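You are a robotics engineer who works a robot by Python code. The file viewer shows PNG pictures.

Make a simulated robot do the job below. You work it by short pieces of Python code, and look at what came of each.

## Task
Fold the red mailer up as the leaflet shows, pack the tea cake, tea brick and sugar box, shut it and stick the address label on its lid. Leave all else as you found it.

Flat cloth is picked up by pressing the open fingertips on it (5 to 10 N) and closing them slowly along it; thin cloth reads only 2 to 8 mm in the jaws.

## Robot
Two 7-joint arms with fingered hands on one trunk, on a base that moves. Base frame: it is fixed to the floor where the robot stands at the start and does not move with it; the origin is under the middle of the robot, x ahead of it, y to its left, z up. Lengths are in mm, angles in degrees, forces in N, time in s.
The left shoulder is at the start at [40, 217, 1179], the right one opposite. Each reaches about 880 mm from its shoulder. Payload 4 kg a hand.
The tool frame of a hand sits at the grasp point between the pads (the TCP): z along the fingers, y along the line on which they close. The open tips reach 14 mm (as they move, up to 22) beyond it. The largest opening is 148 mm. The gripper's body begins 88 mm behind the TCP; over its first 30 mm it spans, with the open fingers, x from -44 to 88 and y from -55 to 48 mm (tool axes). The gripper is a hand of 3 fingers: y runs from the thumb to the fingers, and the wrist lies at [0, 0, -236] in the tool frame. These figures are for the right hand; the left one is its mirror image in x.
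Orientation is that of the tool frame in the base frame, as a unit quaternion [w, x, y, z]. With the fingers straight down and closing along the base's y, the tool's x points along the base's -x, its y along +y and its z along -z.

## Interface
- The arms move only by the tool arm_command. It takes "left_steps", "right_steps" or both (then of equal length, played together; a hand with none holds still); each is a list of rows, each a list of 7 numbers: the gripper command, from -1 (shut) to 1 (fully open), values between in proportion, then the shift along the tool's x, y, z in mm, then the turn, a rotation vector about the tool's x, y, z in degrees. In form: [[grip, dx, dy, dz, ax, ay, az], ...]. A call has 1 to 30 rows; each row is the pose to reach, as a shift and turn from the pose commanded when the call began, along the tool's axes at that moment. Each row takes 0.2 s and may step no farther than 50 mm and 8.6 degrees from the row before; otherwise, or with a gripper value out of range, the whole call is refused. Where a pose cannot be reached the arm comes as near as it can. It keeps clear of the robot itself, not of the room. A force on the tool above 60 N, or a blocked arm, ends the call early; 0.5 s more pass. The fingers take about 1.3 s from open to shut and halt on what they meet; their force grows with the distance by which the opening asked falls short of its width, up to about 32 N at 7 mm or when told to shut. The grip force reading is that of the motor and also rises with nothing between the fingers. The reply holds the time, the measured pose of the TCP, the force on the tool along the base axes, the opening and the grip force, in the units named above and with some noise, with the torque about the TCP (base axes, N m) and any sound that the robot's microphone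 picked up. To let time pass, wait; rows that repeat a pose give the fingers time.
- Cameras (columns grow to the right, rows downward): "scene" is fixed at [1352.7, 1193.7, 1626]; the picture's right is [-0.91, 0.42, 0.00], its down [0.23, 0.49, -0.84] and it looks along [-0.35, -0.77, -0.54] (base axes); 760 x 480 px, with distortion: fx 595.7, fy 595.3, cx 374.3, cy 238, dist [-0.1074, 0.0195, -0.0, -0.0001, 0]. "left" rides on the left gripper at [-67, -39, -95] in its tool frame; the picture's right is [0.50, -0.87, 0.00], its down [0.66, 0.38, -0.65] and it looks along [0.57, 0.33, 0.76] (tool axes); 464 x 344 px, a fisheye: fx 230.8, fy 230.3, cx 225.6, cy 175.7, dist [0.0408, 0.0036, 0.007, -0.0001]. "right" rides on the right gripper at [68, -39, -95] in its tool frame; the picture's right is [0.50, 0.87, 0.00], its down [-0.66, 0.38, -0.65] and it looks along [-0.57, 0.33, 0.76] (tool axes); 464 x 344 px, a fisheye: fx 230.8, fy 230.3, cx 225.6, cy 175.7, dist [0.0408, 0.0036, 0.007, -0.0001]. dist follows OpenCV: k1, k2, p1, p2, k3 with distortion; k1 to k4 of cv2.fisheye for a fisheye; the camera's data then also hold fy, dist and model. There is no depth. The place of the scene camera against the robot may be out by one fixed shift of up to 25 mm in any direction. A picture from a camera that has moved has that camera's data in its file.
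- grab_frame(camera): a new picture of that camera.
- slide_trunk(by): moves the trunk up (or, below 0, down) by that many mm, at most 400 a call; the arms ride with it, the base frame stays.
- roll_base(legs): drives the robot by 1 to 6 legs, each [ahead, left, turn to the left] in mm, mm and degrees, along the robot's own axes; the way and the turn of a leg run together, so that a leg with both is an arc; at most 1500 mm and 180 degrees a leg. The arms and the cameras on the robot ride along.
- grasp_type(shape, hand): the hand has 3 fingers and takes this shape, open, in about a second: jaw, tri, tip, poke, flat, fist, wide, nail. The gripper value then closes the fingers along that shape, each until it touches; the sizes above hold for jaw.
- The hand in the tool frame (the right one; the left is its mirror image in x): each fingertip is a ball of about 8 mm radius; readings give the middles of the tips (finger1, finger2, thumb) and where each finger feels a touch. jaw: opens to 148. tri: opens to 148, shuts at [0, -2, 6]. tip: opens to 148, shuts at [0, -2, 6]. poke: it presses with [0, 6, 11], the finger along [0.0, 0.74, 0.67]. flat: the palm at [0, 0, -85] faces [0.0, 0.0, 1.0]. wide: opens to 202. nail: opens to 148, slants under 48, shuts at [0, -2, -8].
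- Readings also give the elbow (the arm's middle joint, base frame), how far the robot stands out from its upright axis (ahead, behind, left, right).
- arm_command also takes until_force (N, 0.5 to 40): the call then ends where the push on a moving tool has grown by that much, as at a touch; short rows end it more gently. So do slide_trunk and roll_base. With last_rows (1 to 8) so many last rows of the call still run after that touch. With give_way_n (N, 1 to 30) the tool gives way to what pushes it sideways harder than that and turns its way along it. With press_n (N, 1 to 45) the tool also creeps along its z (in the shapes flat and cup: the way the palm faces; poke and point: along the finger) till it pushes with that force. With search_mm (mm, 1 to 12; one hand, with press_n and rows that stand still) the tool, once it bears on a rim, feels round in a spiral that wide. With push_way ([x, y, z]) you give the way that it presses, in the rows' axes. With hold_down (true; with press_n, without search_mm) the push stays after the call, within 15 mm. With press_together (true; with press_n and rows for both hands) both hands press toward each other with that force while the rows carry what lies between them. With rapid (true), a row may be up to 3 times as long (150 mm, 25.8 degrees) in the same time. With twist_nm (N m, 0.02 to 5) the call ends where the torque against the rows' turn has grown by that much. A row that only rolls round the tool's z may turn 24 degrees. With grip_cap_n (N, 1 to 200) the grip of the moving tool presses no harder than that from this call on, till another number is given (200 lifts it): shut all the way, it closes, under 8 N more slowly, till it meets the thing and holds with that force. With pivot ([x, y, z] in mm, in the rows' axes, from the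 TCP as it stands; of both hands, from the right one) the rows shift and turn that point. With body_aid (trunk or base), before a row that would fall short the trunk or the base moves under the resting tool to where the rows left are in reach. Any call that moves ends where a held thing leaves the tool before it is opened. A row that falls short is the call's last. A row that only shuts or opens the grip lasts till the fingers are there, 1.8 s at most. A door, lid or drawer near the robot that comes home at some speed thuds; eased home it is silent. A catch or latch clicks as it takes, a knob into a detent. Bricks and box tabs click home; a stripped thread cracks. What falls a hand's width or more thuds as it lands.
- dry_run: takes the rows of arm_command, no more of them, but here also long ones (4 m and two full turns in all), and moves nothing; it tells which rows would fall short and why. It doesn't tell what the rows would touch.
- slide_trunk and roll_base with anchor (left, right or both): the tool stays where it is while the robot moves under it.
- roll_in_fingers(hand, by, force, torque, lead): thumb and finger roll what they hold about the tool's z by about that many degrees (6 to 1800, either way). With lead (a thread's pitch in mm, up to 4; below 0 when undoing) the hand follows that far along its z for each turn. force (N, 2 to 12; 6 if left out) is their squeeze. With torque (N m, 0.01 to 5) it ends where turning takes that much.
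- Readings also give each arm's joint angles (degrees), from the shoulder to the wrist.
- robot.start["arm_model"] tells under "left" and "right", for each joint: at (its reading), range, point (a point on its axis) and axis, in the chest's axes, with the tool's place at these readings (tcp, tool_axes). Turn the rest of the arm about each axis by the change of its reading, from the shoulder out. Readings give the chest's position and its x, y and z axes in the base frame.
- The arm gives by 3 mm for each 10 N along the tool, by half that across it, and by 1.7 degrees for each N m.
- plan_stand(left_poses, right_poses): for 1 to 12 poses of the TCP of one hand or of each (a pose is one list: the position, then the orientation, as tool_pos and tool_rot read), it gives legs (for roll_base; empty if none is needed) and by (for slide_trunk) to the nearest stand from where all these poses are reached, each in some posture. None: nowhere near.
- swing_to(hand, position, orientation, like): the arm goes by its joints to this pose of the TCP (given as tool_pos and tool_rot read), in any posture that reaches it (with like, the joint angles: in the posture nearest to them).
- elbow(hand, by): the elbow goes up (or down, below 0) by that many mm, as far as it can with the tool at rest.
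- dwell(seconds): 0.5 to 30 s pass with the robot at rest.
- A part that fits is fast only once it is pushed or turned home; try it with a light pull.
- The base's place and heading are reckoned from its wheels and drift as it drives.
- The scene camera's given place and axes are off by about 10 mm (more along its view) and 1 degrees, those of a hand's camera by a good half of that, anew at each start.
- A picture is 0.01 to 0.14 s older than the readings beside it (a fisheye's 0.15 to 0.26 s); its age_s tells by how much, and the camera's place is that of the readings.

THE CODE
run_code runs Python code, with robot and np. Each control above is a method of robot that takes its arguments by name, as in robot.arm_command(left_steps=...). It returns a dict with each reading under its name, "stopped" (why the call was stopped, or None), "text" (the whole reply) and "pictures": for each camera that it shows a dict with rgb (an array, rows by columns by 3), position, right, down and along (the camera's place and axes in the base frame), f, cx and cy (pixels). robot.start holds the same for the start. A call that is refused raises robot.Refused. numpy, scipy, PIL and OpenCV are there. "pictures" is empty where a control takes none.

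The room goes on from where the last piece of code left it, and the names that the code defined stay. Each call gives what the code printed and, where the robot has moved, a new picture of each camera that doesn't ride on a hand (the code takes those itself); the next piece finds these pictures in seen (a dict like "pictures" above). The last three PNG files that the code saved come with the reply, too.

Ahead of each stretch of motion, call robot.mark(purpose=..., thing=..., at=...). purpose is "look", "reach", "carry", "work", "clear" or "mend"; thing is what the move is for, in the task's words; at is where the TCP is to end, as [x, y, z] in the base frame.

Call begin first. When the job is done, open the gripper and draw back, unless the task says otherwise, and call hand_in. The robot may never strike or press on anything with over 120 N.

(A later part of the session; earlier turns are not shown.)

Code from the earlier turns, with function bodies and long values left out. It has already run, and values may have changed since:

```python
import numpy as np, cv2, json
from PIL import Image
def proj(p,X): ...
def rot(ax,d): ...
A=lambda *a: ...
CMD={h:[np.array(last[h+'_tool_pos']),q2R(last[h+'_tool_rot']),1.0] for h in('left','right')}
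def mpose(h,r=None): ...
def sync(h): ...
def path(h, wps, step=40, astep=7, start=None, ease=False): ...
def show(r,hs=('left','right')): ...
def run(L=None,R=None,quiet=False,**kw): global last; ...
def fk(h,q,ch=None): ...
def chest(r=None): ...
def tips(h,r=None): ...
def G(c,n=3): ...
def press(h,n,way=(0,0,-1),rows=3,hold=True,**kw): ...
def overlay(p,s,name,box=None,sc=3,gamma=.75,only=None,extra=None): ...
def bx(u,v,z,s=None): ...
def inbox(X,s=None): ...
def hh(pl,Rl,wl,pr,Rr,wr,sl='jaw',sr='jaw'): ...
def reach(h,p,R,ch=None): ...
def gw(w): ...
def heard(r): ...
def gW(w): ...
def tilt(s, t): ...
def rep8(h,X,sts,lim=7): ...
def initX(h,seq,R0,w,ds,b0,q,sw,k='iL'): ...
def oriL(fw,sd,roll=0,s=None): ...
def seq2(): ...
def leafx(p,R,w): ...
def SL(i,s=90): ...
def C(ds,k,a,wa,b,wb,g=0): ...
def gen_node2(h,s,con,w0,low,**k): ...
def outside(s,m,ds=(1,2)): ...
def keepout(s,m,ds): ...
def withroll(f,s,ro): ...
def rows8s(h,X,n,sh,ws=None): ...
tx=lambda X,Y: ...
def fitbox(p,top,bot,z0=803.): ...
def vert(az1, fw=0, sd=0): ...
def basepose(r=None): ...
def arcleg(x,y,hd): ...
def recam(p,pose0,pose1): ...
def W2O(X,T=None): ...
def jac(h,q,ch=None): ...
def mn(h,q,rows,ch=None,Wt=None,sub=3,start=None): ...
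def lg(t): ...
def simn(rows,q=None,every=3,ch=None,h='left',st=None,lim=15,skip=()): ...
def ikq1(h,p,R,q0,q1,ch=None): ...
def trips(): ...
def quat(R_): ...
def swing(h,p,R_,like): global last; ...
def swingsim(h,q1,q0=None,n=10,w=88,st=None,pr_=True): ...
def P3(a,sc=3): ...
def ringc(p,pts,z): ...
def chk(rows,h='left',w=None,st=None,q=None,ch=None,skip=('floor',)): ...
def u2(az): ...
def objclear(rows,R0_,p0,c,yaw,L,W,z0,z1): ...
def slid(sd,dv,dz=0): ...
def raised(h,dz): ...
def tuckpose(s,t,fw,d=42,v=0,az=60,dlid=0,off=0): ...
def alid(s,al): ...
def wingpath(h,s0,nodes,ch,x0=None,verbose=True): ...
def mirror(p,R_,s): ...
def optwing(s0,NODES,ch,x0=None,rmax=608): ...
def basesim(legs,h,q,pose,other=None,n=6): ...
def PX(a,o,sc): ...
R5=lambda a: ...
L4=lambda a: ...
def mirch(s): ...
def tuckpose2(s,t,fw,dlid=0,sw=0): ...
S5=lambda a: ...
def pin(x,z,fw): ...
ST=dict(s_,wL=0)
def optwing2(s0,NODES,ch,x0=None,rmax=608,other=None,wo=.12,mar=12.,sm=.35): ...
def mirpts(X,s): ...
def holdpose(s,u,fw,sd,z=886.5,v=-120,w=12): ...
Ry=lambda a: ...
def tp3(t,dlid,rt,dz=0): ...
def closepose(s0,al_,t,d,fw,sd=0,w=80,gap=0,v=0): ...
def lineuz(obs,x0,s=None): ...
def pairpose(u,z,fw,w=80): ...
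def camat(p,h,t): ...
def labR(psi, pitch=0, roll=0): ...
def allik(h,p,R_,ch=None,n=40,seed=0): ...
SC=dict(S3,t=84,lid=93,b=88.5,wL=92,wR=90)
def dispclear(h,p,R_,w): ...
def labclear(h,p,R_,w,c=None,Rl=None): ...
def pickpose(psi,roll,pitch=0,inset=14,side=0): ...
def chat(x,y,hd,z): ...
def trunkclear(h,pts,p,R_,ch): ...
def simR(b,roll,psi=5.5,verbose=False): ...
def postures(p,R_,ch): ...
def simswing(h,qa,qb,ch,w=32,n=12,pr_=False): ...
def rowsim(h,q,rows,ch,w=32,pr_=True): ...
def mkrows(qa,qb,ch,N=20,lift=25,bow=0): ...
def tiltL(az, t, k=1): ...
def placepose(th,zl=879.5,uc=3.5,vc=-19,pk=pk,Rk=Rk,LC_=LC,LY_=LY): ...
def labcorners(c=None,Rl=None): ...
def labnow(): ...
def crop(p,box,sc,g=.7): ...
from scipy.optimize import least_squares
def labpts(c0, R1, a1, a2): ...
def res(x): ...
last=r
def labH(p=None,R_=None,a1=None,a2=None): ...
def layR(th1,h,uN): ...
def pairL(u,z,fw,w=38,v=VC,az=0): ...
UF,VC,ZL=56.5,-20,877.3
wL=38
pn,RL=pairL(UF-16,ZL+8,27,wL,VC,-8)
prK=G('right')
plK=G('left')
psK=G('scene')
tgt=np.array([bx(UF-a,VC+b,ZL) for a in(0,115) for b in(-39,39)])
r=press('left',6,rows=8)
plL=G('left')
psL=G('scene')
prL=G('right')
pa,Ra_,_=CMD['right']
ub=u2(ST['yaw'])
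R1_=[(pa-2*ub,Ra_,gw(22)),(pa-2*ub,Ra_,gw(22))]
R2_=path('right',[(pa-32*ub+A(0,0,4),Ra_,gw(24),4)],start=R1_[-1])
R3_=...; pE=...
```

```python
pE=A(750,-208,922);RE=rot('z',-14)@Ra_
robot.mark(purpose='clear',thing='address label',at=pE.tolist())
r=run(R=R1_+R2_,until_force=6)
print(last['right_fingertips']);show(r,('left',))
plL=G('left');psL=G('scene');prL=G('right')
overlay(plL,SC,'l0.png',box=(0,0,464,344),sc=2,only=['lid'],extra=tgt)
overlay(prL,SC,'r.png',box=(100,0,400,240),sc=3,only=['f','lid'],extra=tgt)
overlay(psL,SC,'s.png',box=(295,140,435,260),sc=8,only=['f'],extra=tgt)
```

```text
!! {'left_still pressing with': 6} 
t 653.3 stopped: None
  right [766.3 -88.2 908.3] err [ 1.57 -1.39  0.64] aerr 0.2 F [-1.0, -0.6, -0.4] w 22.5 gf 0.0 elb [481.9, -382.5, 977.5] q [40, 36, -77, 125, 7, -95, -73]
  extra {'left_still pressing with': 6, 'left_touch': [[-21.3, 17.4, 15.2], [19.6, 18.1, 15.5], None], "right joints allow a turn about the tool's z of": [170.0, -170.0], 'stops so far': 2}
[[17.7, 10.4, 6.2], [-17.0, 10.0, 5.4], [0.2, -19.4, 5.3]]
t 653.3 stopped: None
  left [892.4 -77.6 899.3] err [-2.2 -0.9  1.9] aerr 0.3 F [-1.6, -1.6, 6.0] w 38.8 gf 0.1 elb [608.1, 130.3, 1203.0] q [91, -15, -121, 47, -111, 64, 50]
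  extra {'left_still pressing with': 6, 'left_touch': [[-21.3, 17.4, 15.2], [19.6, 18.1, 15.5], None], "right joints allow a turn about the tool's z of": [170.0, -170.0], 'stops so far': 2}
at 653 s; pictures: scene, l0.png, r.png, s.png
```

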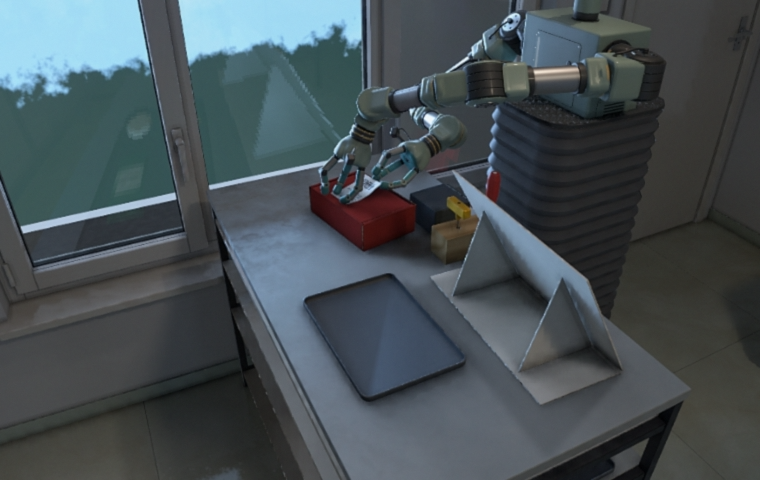

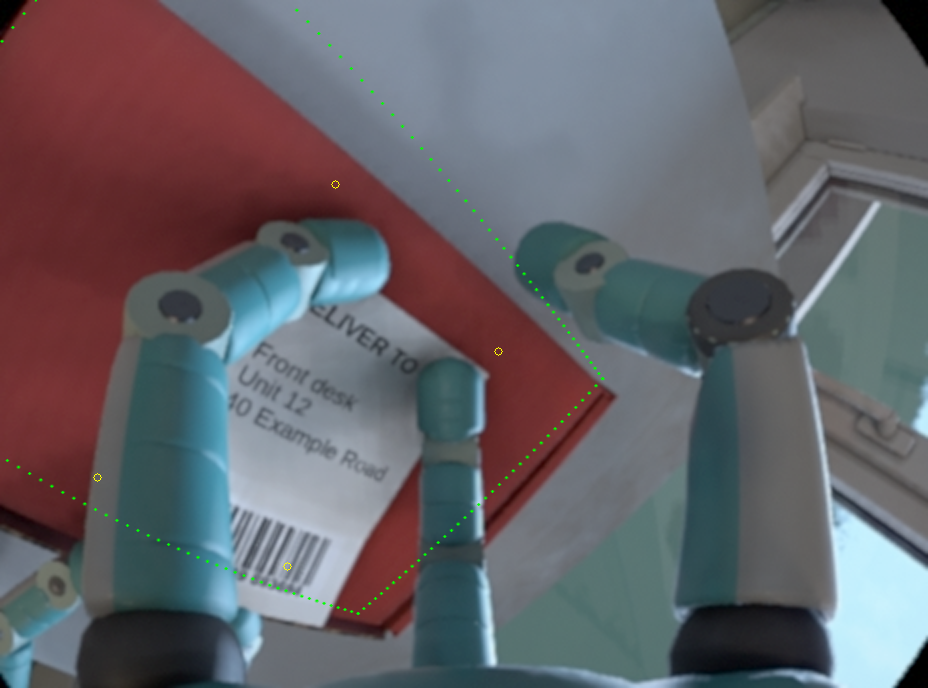

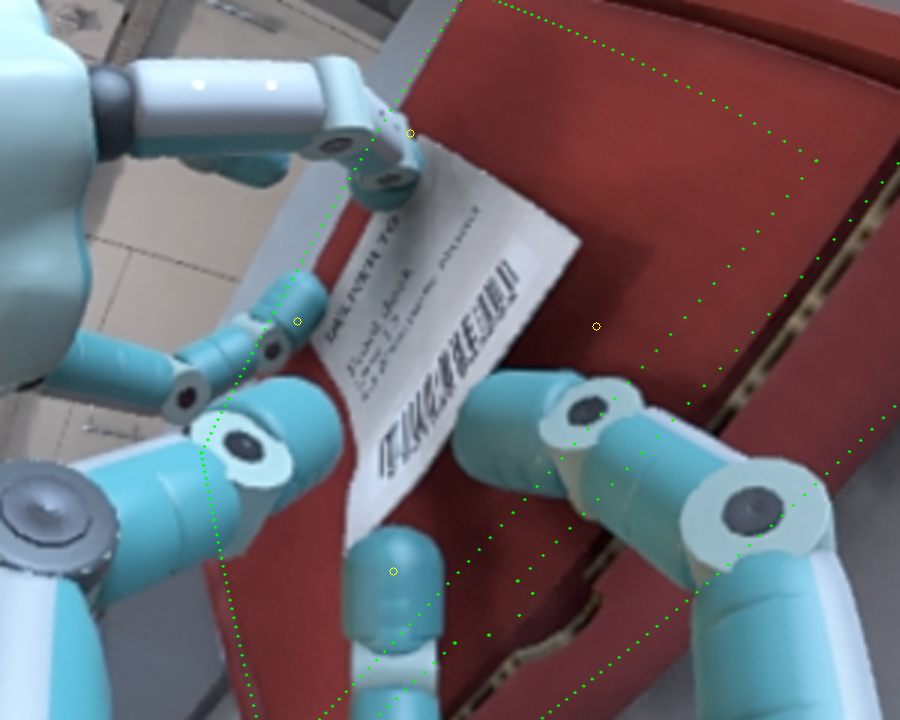

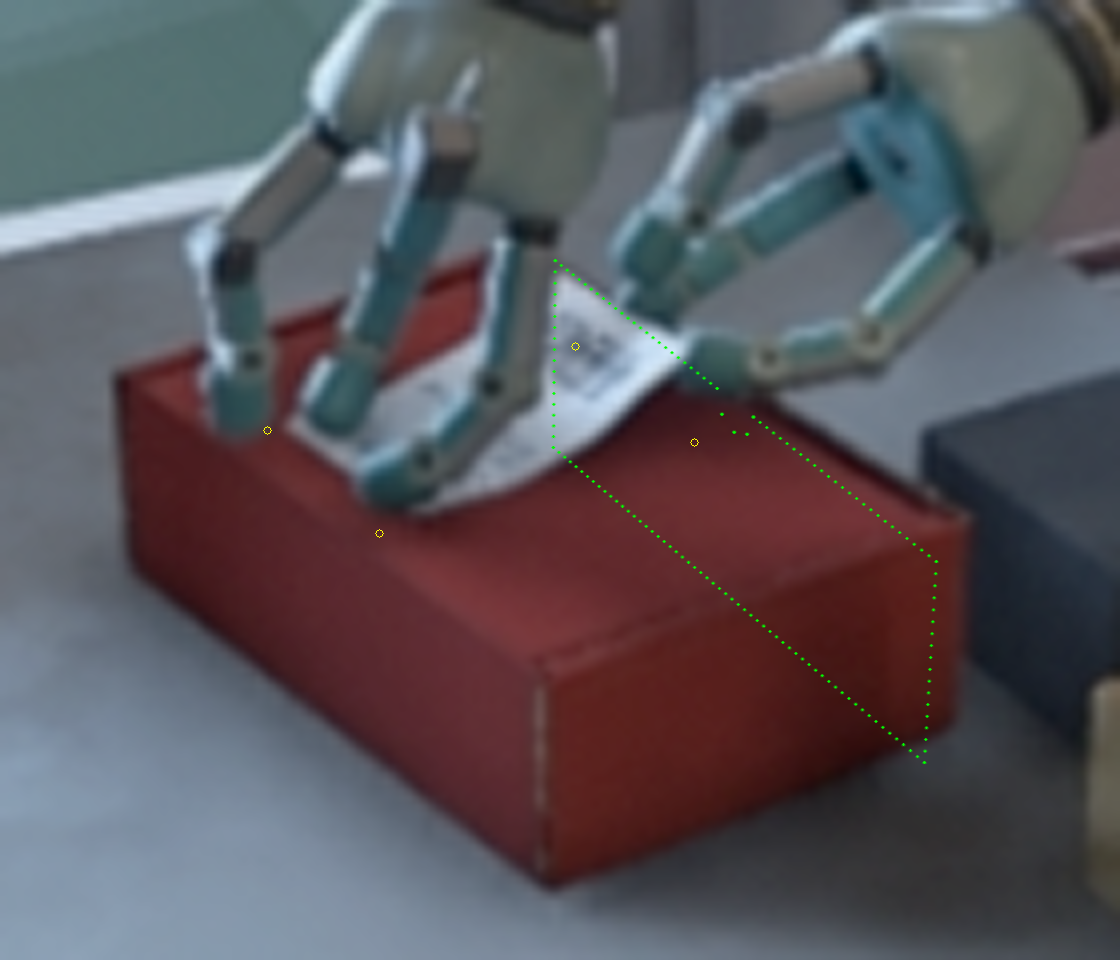

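```python
r=robot.dwell(seconds=.6);last=r;heard(r);show(r)
plM=G('left');psM=G('scene');prM=G('right')
Image.fromarray(crop(plM,(0,0,464,344),3)).save('l0.png')
Image.fromarray(crop(prM,(100,0,400,260),4)).save('r.png')
Image.fromarray(crop(psM,(295,140,435,260),8)).save('s.png')
```

```text
!! {'left_still pressing with': 6} 
t 653.9 stopped: None
  left [892.4 -77.3 899.1] err [-2.2 -0.6  1.7] aerr 0.3 F [-2.4, -1.9, 5.7] w 38.3 gf 0.1 elb [608.1, 130.3, 1203.0] q [91, -15, -121, 47, -111, 64, 50]
  right [766.2 -87.8 908.3] err [ 1.47 -0.99  0.64] aerr 0.2 F [0.2, 0.2, -0.8] w 22.4 gf 0.0 elb [481.9, -382.5, 977.5] q [40, 36, -77, 125, 7, -95, -73]
  extra {'left_mean force': [-1.73, -1.34, 5.91], 'left_still pressing with': 6, 'left_touch': [[-21.7, 17.2, 15.2], [20.3, 17.1, 15.0], None], 'right_mean force': [-0.36, 0.03, -0.23], 'stops so far': 2}
at 654 s; pictures: scene, l0.png, r.png, s.png
```

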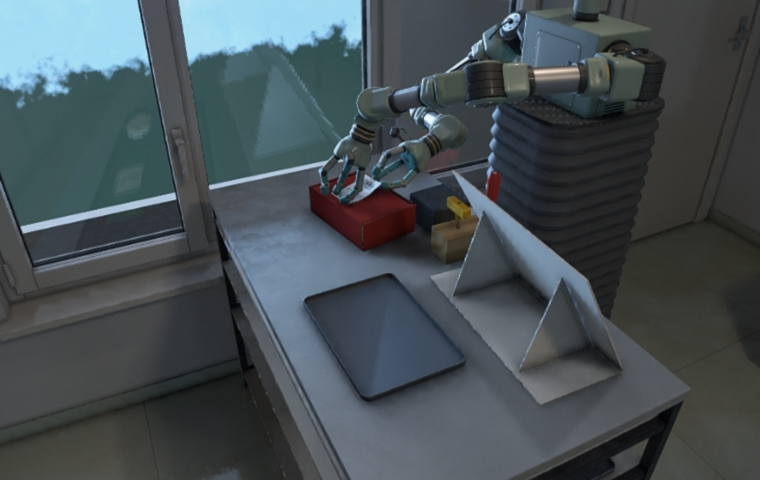

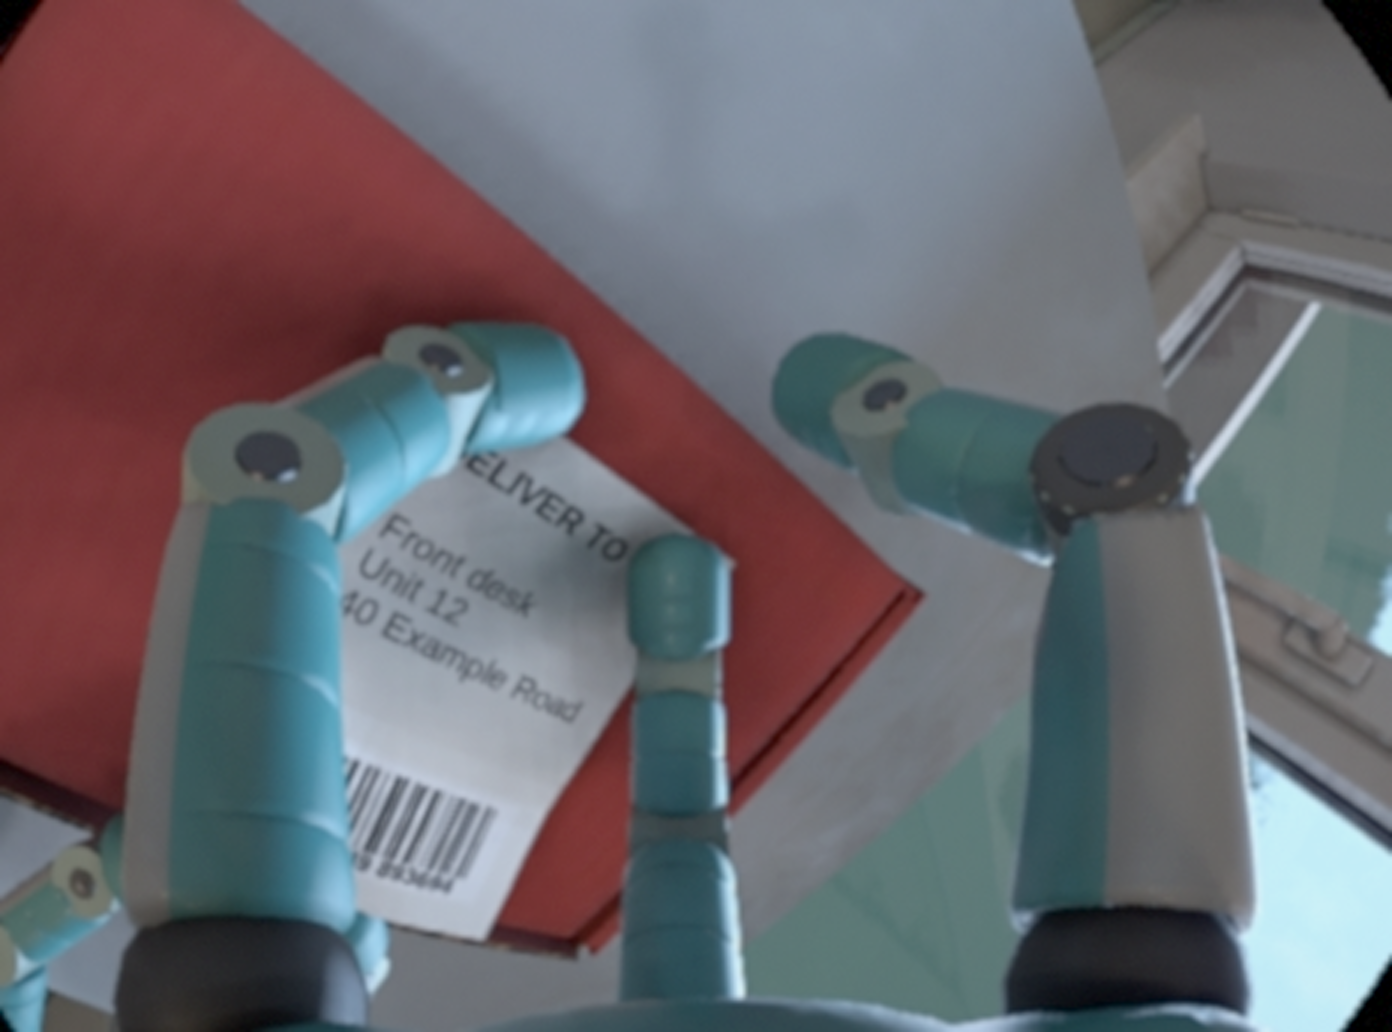

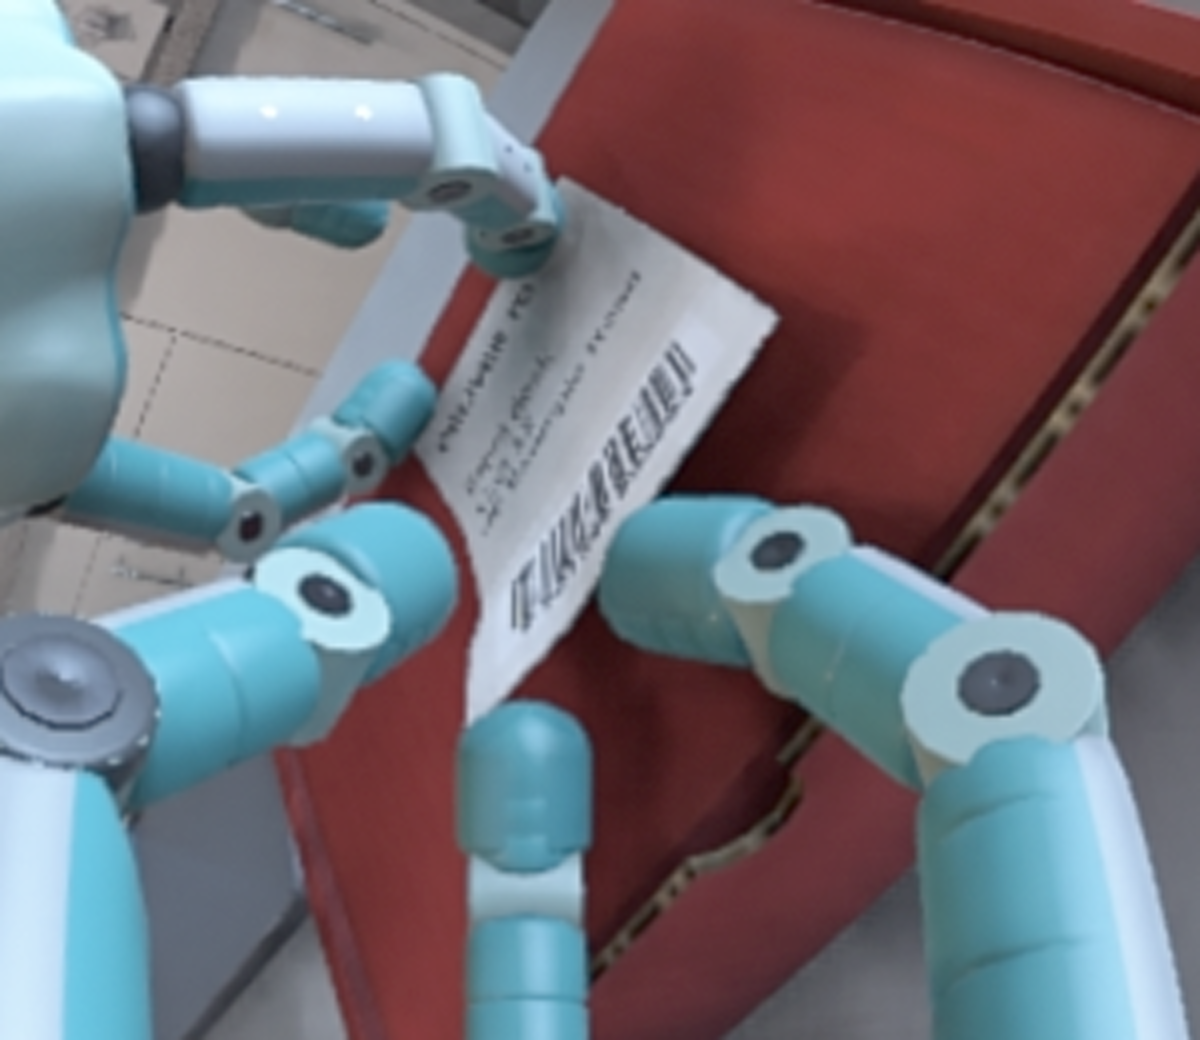

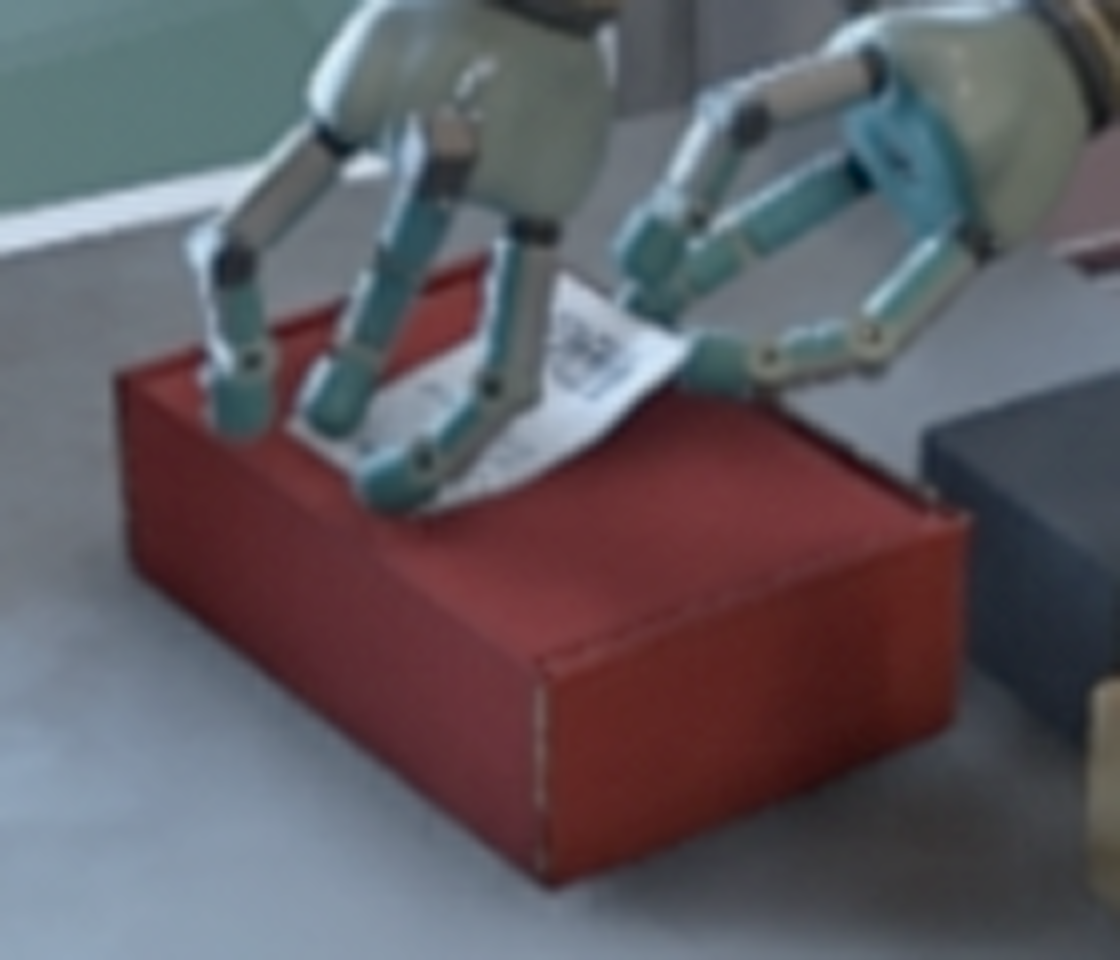

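```python
def fitbox(obs,x0):
    def res(x):
        s=dict(x=x[0],y=x[1],yaw=x[2]);return np.concatenate([(proj(p,bx(*c,s))[0]-uv) for p,c,uv in obs])
    s=least_squares(res,x0);print(s.x,s.fun.round(1));return dict(x=s.x[0],y=s.x[1],yaw=s.x[2])
o=(295,140)
cs=[(82,-122,877.5),(81,-122,800),(82,122,877.5),(81,122,800),(-83,122,877.5),(-82,122,800)]
B0=fitbox([(psK,c,PX(uv,o,8)) for c,uv in zip(cs,[(110,381),(128,570),(463,703),(475,918),(930,570),(917,772)])],[841,-60,6])
B1=fitbox([(psM,c,PX(uv,o,8)) for c,uv in zip(cs,[(115,376),(130,572),(538,672),(550,890),(970,520),(953,722)])],[830,-70,16])
B0h=fitbox([(plK,(82,-122,877.5),PX((818,541),(0,0),3)),(plK,(-83,-122,877.5),PX((508,852),(0,0),3)),(prK,(82,-122,877.5),PX((822,31),(100,0),4)),(prK,(-83,-60,877.5),PX((1068,868),(100,0),4))][:3],[841,-60,6])
B1h=fitbox([(plM,(82,-122,877.5),PX((925,595),(0,0),3)),(plM,(-83,-122,877.5),PX((592,953),(0,0),3)),(prM,(-83,-11.5,877.5),PX((785,757),(100,0),4)),(prM,(-83,11.5,877.5),PX((690,860),(100,0),4))],[830,-70,16])
obs=[(prM,'R3',PX((562,178),(100,0),4),1),(prM,'R0',PX((778,317),(100,0),4),1),(plM,'R3',PX((735,566),(0,0),3),1),(plM,'R0',PX((488,937),(0,0),3),1),(plM,'R1',PX((545,822),(0,0),3),.5),
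     (prM,'L3',PX((415,447),(100,0),4),.5),(prM,'L1',PX((482,605),(100,0),4),.3),(psM,'R3',PX((289,424),o,8),.6),(psM,'L0',PX((690,343),o,8),.6),(psM,'R0',PX((562,272),o,8),.6)]
def res(x):
    o_=labpts(x[:3],rot('z',x[3])@rot('y',x[4])@rot('x',x[5]),x[6],x[7])
    return np.concatenate([(proj(p,o_[k])[0]-uv)*w for p,k,uv,w in obs]+[[.3*x[5]]])
s=least_squares(res,[785,-85,905,15,30,0,-15,-15]);print(s.x,s.fun.round(1));x=s.x
lp=labpts(x[:3],rot('z',x[3])@rot('y',x[4])@rot('x',x[5]),x[6],x[7])
print({k:inbox(v,B1h).round(1).tolist() for k,v in lp.items() if k[0]=='M'});print('R tips',inbox(tips('right'),B1h).round(1),'L tips',inbox(tips('left'),B1h).round(1))
```

```text
[842.67 -59.64   6.17] [ 0.  -1.  -0.1  0.4 -0.   0.5 -0.4  0.6  0.1 -1.   0.5  0.2]
[829.67 -71.12  12.24] [-0.1 -0.6  0.1 -0.1  0.3  0.8 -0.4  0.4 -0.4 -0.8  0.5  0.1]
[840.57 -63.21   6.01] [ 0.5  0.4 -0.3  0.8 -0.9 -0.1]
[828.19 -70.77  12.09] [-1.4 -1.8 -3.1  2.   0.3 -1.7  0.6 -0.5]
[ 778.78 -101.39  898.6    11.73   17.32    0.38    1.56  -24.84] [ 0.2 -0.6  0.1 -1.1 -0.3 -0.2 -1.7  0.2  1.2 -1.2 -0.4  0.2 -0.5  1.  -0.2 -0.5  1.   1.   0.2 -0.1  0.1]
{'M0': [-54.7, -19.6, 898.6], 'M1': [-18.1, -19.8, 887.2], 'M2': [18.1, -20.0, 874.8], 'M3': [56.3, -20.4, 878.8]}
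R tips [[-63.6 -21.6 896.6]
 [-60.7  13.  897. ]
 [-52.8  -4.9 924.8]] L tips [[ 58.7   6.3 888.1]
 [ 47.  -39.8 888.2]
 [ 87.9 -27.  905.8]]
at 654 s; pictures: none, as the robot has not moved
```

```python
ST.update(B1h);SC.update(B1h);SC['z']=802.2
pa,Ra_,_=CMD['right'];ub=u2(ST['yaw'])
Rr=path('right',[(pa-20*ub+A(0,0,1),Ra_,gw(24),4)])
chk(Rr,'right',st=SC)
r=run(R=Rr,until_force=2.5);show(r,('left',))
plN=G('left');psN=G('scene');prN=G('right')
tgt=np.array([bx(UF-a,VC+b,ZL) for a in(0,115) for b in(-39,39)])
overlay(prN,SC,'r.png',box=(100,0,400,260),sc=3,only=['f','lid'],extra=tgt)
overlay(psN,SC,'s.png',box=(295,140,435,260),sc=8,only=['f','sL'],extra=tgt)
```

```text
4 rows {'disp': (38, 0), 'f': (10, 0), 'lid': (10, 0), 't': (11, 0), 'jl': (16, 3)} end q [39, 37, -77, 127, 7, -97, -72] [ 472. -388.  972.]
  !! {'left_still pressing with': 6} 
t 655.4 stopped: None
  right [745.9 -90.6 907.5] err [ 0.73  0.4  -1.16] aerr 0.2 F [-0.6, 1.0, -0.6] w 22.4 gf 0.0 elb [475.0, -387.6, 973.4] q [39, 38, -78, 128, 7, -98, -71]
  extra {'left_still pressing with': 6, 'left_touch': [[-20.9, 18.0, 14.9], [20.5, 16.9, 14.4], None], "right joints allow a turn about the tool's z of": [170.0, -170.0], 'stops so far': 2}
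t 655.4 stopped: None
  left [894.1 -77.4 899.5] err [-0.5 -0.7  2.1] aerr 0.2 F [-2.4, 0.3, 6.6] w 38.7 gf 0.1 elb [610.9, 130.2, 1199.3] q [91, -15, -121, 47, -111, 64, 49]
  extra {'left_still pressing with': 6, 'left_touch': [[-20.9, 18.0, 14.9], [20.5, 16.9, 14.4], None], "right joints allow a turn about the tool's z of": [170.0, -170.0], 'stops so far': 2}
at 655 s; pictures: scene, r.png, s.png
```

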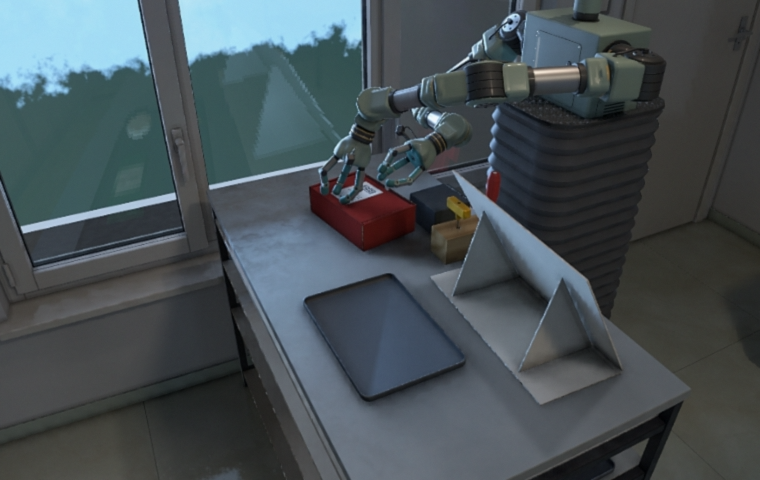

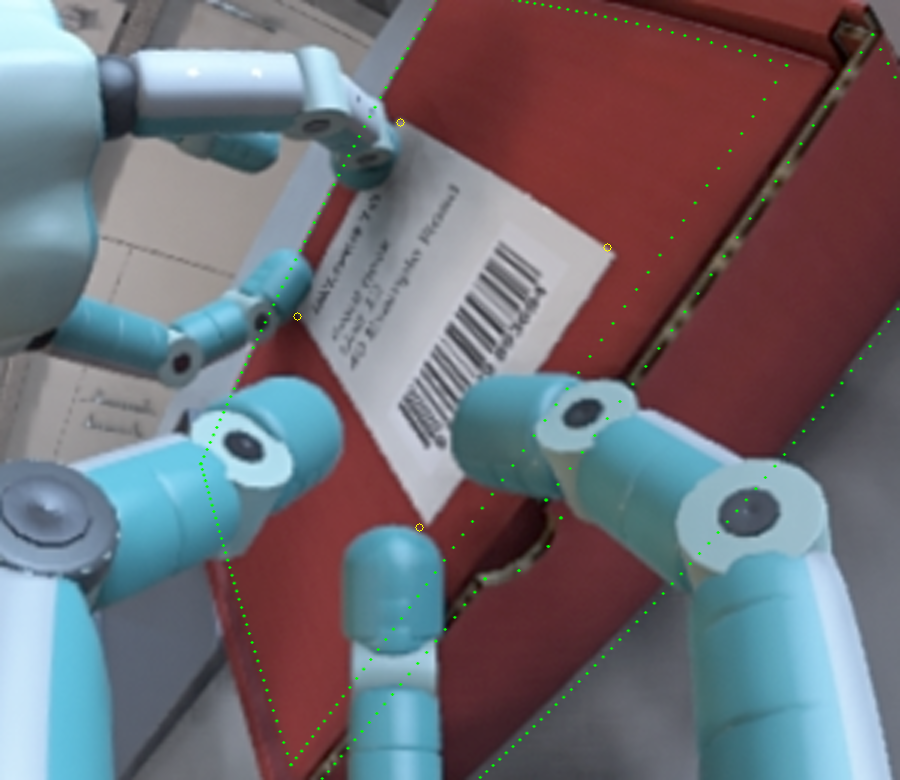

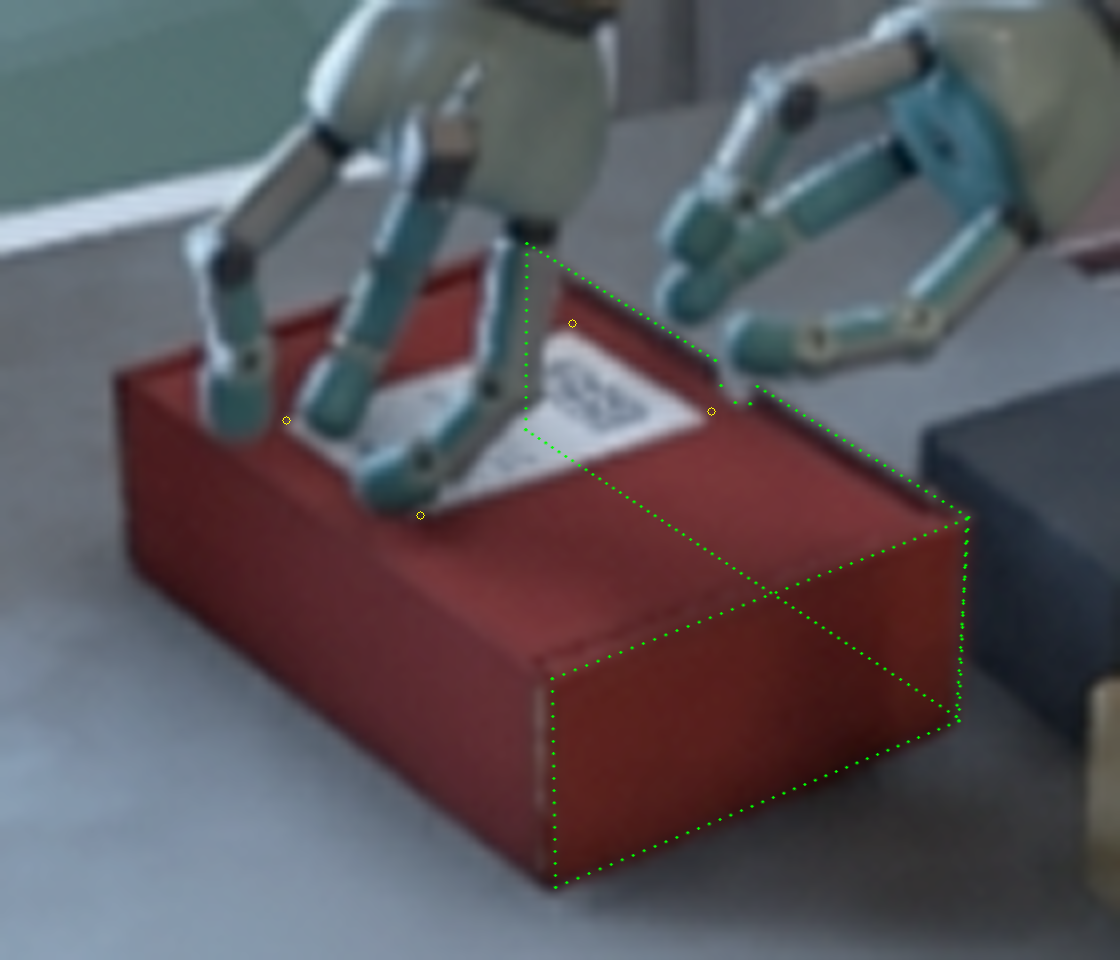

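```python
pa,Ra_,_=CMD['right'];pE=A(738,-212,925);RE=rot('z',-14)@Ra_
Rr=path('right',[(pa+A(-6,-22,10),Ra_,gw(30),1),(pE,RE,gw(44))],step=30)
w_,q_=rowsim('right',np.array(last['right_joint angles']),Rr,chest(),w=44,pr_=False);print(w_,q_.round());chk(Rr,'right',st=SC)
AZ=-9
def pp(u,dz): return pairL(u,ZL+9+(u-40)*.04+dz,27,wL,VC,AZ)
print([(hh(*pp(u,0),wL,pE,RE,44)[0],reach('left',*pp(u,0))) for u in(37,-1,-38)])
sync('left');pl_,Rl_,_=CMD['left']
Lr=path('left',[(pl_+A(0,0,11),None,gw(wL)),(*pp(37,9),gw(wL),3)])
assert w_['win']>40
robot.mark(purpose='work',thing='address label',at=pp(37,0)[0].tolist())
r=run(L=Lr,R=Rr)
print(inbox(tips('left')).round(1))
if not r['stopped']:
    r=press('left',10,rows=6,hold=False);print(inbox(tips('left')).round(1))
psN=G('scene');overlay(psN,SC,'s.png',box=(295,140,435,260),sc=8,only=['f','sL'],extra=tgt)
```

```text
{'win': 46, 'disp': 39, 'tab': 94, 'lab': 53, 'trunk': 49, 'sd': 226} [  34.   48.  -70.  133.   12. -105.  -64.]
5 rows {'f': (23, 0), 'jl': (11, 2)} end q [34, 48, -70, 133, 12, -105, -64] [ 432. -446.  998.]
[(93, 614), (58, 588), (28, 564)]
t 657.1 stopped: None
  left [879.1 -81.3 904.6] err [ 1.35  0.78 -2.23] aerr 0.3 F [-0.4, 0.1, -0.9] w 39.3 gf 0.0 elb [609.0, 123.4, 1213.7] q [93, -16, -122, 51, -112, 67, 58]
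  right [ 738.4 -211.9  925.6] err [0.4 0.1 0.6] aerr 0.1 F [0.2, -0.3, 0.2] w 41.8 gf 0.0 elb [430.6, -446.1, 1000.5] q [34, 49, -69, 134, 12, -106, -64]
  extra {"left joints allow a turn about the tool's z of": [230.0, -120.0], "right joints allow a turn about the tool's z of": [210.0, -170.0], 'stops so far': 2}
[[ 40.7   3.2 892.6]
 [ 34.  -42.1 893. ]
 [ 74.7 -25.6 911.2]]
t 659.0 stopped: None
  left [876.7 -82.3 897.3] err [-2.4 -1.  -7.3] aerr 0.3 F [-1.5, -0.1, 11.8] w 38.5 gf 0.1 elb [608.4, 124.7, 1205.9] q [92, -16, -122, 50, -113, 67, 58]
  extra {'left_mean force': [-1.91, -0.11, 6.95], 'left_touch': [[-19.5, 15.4, 14.4], [19.6, 15.6, 14.7], None], 'right_mean force': [0.21, -0.07, -0.07], "left joints allow a turn about the tool's z of": [230.0, -120.0], 'stops so far': 2}
[[ 41.4   2.  887.2]
 [ 33.9 -41.5 886.1]
 [ 72.1 -26.2 903.9]]
at 659 s; pictures: scene, s.png
```

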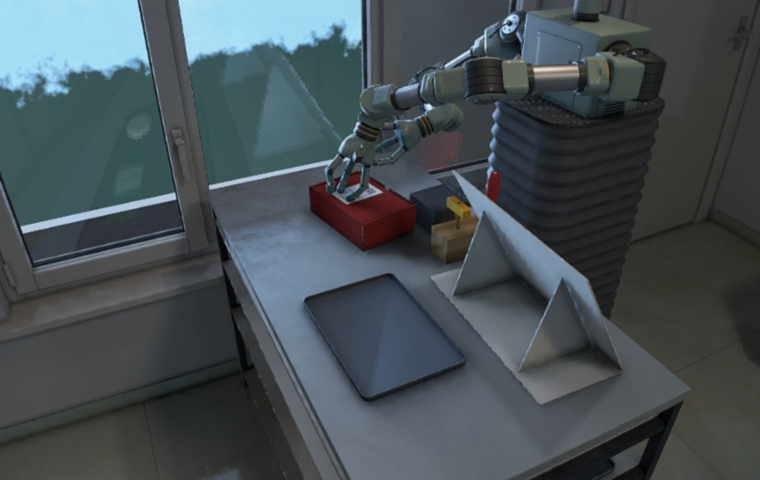

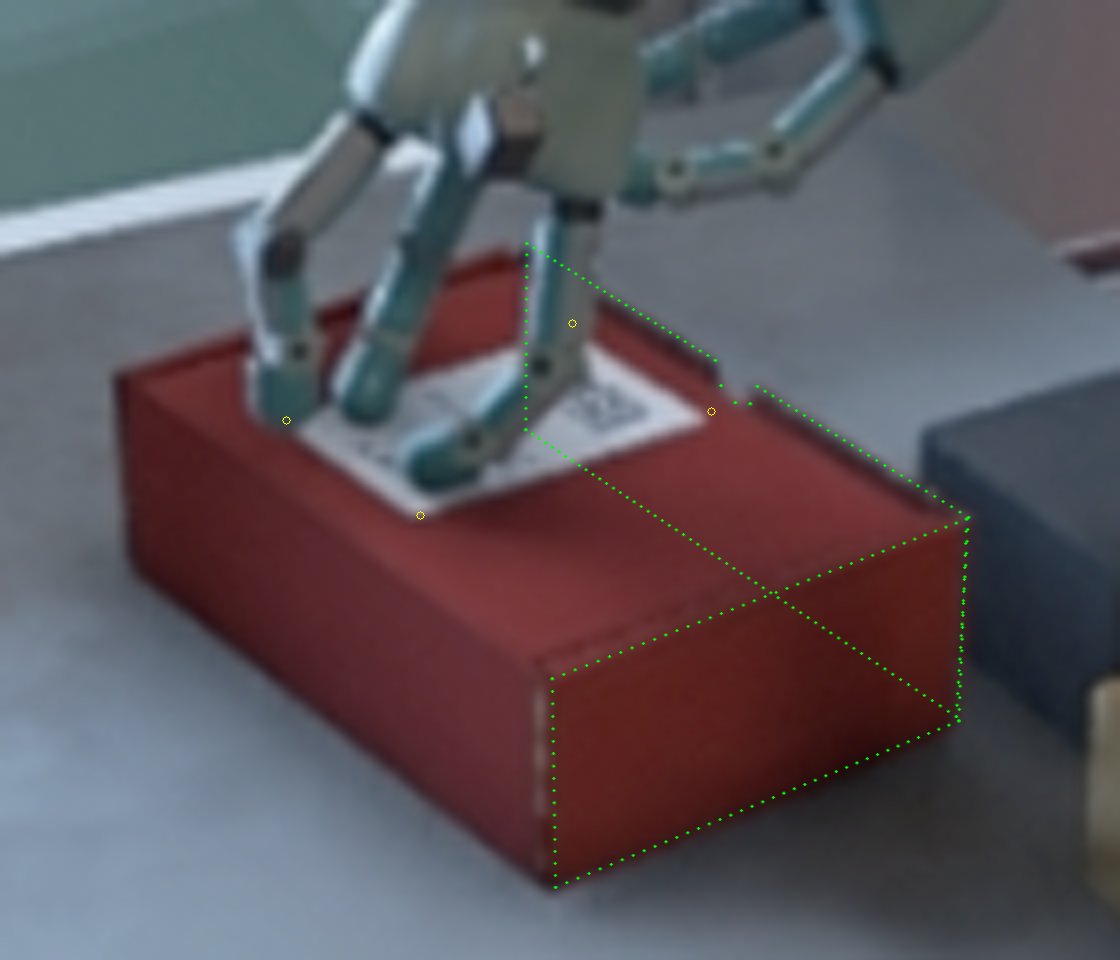

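```python
for u in(-1,-38):
    sync('left');pl_,Rl_,_=CMD['left']
    robot.mark(purpose='work',thing='address label',at=pp(u,0)[0].tolist())
    r=run(L=path('left',[(pl_+A(0,0,15),None,gw(wL)),(*pp(u,12),gw(wL),2)]),quiet=True)
    print(u,inbox(tips('left')).round(1).tolist(),r['left_wrist_force'])
    if r['stopped']: break
    r=press('left',10,rows=7,hold=False);print(inbox(tips('left')).round(1).tolist())
    if r['stopped']: break
psN=G('scene');overlay(psN,SC,'s.png',box=(295,140,435,260),sc=8,only=['f','sL'],extra=tgt)
plN=G('left');overlay(plN,SC,'l0.png',box=(0,0,464,344),sc=2,only=['lid'],extra=tgt)
```

```text
-1 [[3.4, 3.9, 892.4], [-3.8, -41.6, 891.2], [37.0, -24.7, 909.7]] [-0.5, 0.9, 0.5]
t 661.9 stopped: None
  left [842.3 -89.5 894.6] err [ 0.3 -1.3 -8.6] aerr 0.1 F [-3.4, 1.1, 11.2] w 39.7 gf 0.0 elb [613.0, 134.9, 1215.5] q [94, -14, -120, 61, -120, 70, 67]
  extra {'left_mean force': [-2.09, -0.07, 6.27], 'left_touch': [[-19.9, 15.1, 13.9], [19.3, 14.6, 14.4], None], 'right_mean force': [0.32, 0.16, -0.15], "left joints allow a turn about the tool's z of": [240.0, -130.0], 'stops so far': 2}
[[5.1, 3.7, 884.7], [-2.1, -43.2, 884.4], [37.0, -26.1, 901.2]]
-38 [[-33.0, 1.8, 892.3], [-40.6, -43.7, 891.5], [-0.7, -27.5, 909.9]] [-0.4, 0.0, 0.0]
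t 666.2 stopped: None
  left [ 805.5 -100.4  896.6] err [-0.3 -1.6 -6.8] aerr 0.2 F [-2.7, 0.9, 12.7] w 38.4 gf 0.0 elb [610.9, 131.8, 1227.3] q [96, -14, -120, 70, -123, 72, 75]
  extra {'left_mean force': [-1.31, 0.38, 7.53], 'left_touch': [[-20.7, 15.8, 14.6], [19.0, 15.7, 15.4], None], 'right_mean force': [0.19, -0.1, -0.21], "left joints allow a turn about the tool's z of": [250.0, -120.0], 'stops so far': 2}
[[-32.9, -0.1, 885.9], [-40.8, -45.3, 885.4], [-1.3, -29.0, 903.2]]
at 666 s; pictures: scene, s.png, l0.png
```

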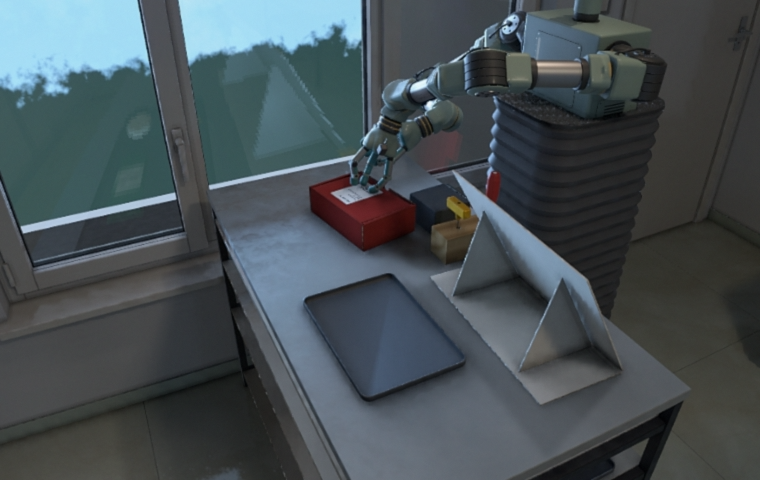

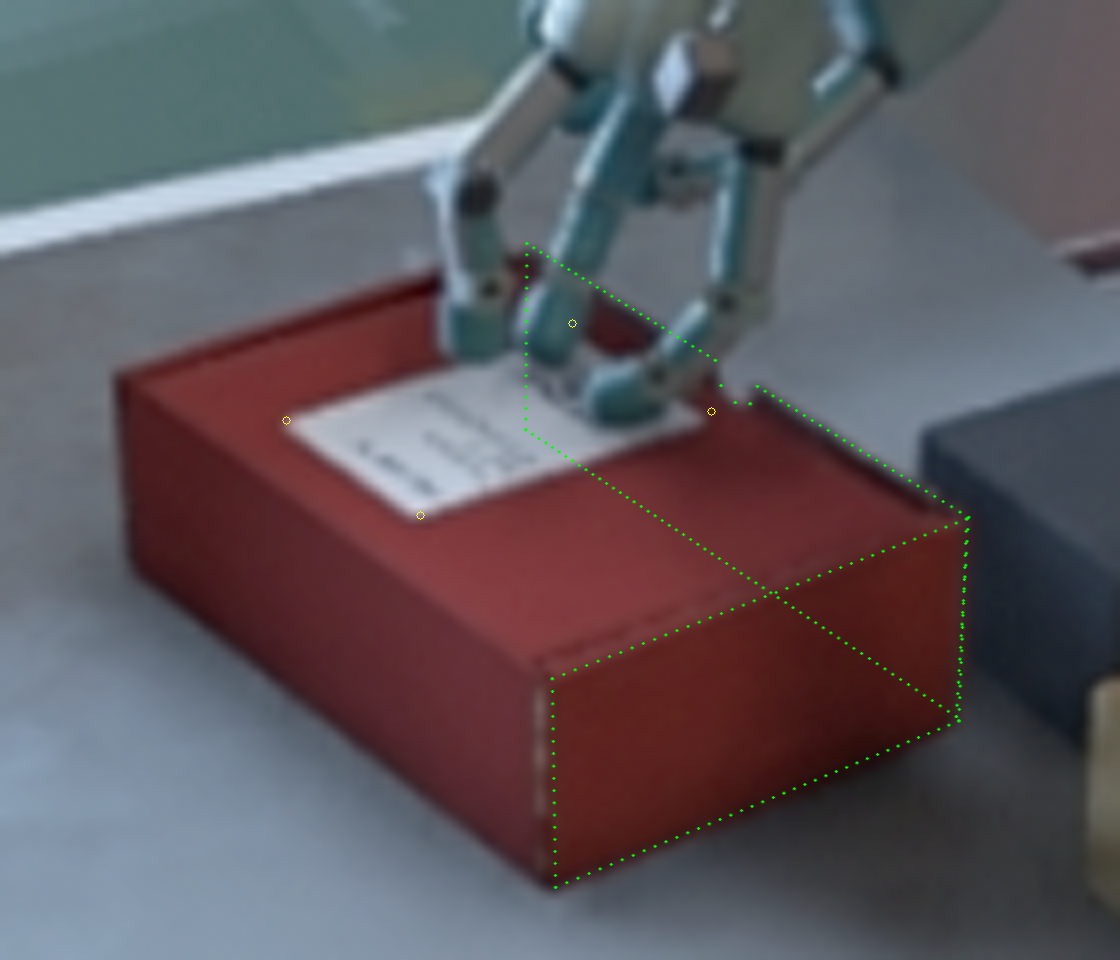

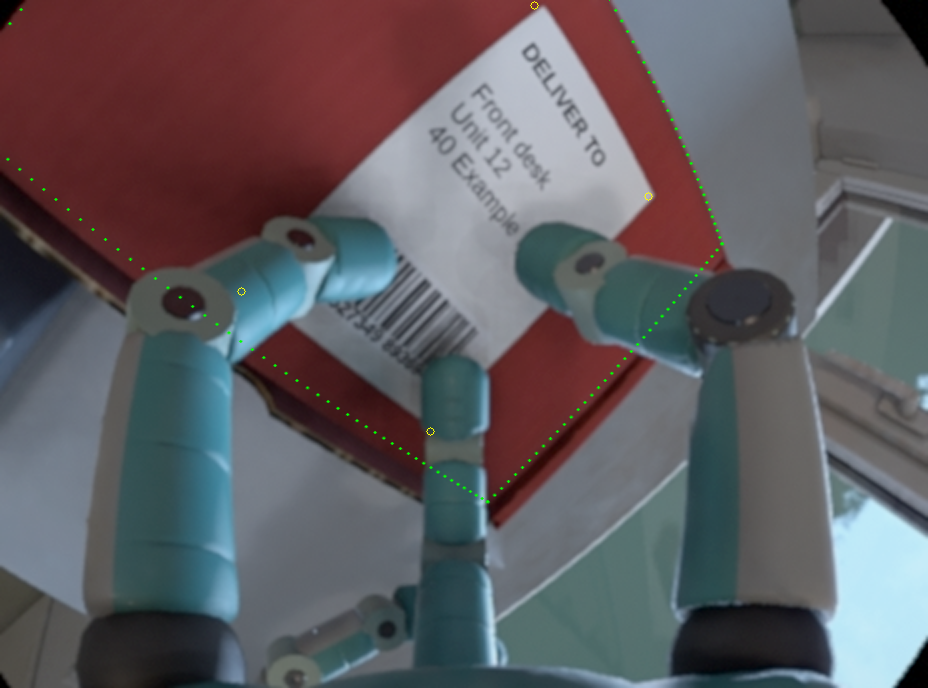

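```python
sync('left');pl_,Rl_,_=CMD['left'];pa,Ra_,_=CMD['right']
pF=A(775,-45,1030)
Lr=path('left',[(pl_+A(0,0,16),None,gw(wL)),(pl_+A(-4,6,48),None,gw(50)),(pF,Rl_,gw(120),5)])
Rr=path('right',[(pa+A(-3,-2,2),Ra_,gw(46),2),(pa+A(-14,-8,14),Ra_,gw(100),5)])
chk(Lr,'left',st=SC);chk(Rr,'right',st=SC)
print([hh(a[0],a[1],(a[2]+1)*74,b[0],b[1],(b[2]+1)*74)[0] for a,b in zip(Lr,Rr)])
wc,_=chk(Rr,'right',st=SC)
```

```text
7 rows {'lid': (15, 0), 'jl': (9, 0)} end q [113, -2, -114, 90, -117, 79, 74] [ 601.  202. 1338.]
7 rows {'win': (36, 6), 'jl': (6, 6)} end q [34, 51, -68, 137, 14, -108, -64] [ 426. -456. 1002.]
[35, 52, 59, 67, 76, 87, 99]
7 rows {'win': (36, 6), 'jl': (6, 6)} end q [34, 51, -68, 137, 14, -108, -64] [ 426. -456. 1002.]
at 666 s; pictures: none, as the robot has not moved
```

```python
Rr=path('right',[(pa,Ra_,gw(46),2),(pa+A(0,0,6),Ra_,gw(100),5)])
wc,_=chk(Rr,'right',st=SC);print(dispclear('right',pa+A(-60,0,6),Ra_,100)[:2],dispclear('right',pa+A(-120,0,6),Ra_,100)[:2])
robot.mark(purpose='clear',thing='red mailer',at=pF.tolist())
r=run(L=Lr,R=Rr)
plO=G('left');prO=G('right');psO=G('scene')
Image.fromarray(crop(plO,(0,0,464,344),3)).save('l0.png')
Image.fromarray(crop(prO,(0,0,464,344),3)).save('r.png')
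Image.fromarray(crop(psO,(295,140,515,290),6)).save('s.png')
```

```text
7 rows {'jl': (10, 0), 'f': (24, 6)} end q [35, 49, -69, 134, 13, -107, -64] [ 435. -447.  998.]
(105, 'f1.0') (107, 'f1.0')
t 668.3 stopped: None
  left [ 774.2  -42.2 1021.3] err [-0.8  2.8 -8.7] aerr 0.1 F [0.2, 0.4, 0.0] w 117.6 gf 0.0 elb [602.0, 206.2, 1336.8] q [112, -2, -114, 92, -118, 79, 75]
  right [ 740.  -213.3  930.9] err [ 2.  -1.3 -0.1] aerr 0.2 F [-0.6, 0.2, -0.1] w 97.7 gf 0.2 elb [434.1, -444.5, 1002.1] q [34, 49, -69, 135, 13, -107, -64]
  extra {"left joints allow a turn about the tool's z of": [250.0, -120.0], "right joints allow a turn about the tool's z of": [210.0, -170.0], 'stops so far': 2}
at 668 s; pictures: scene, l0.png, r.png, s.png
```

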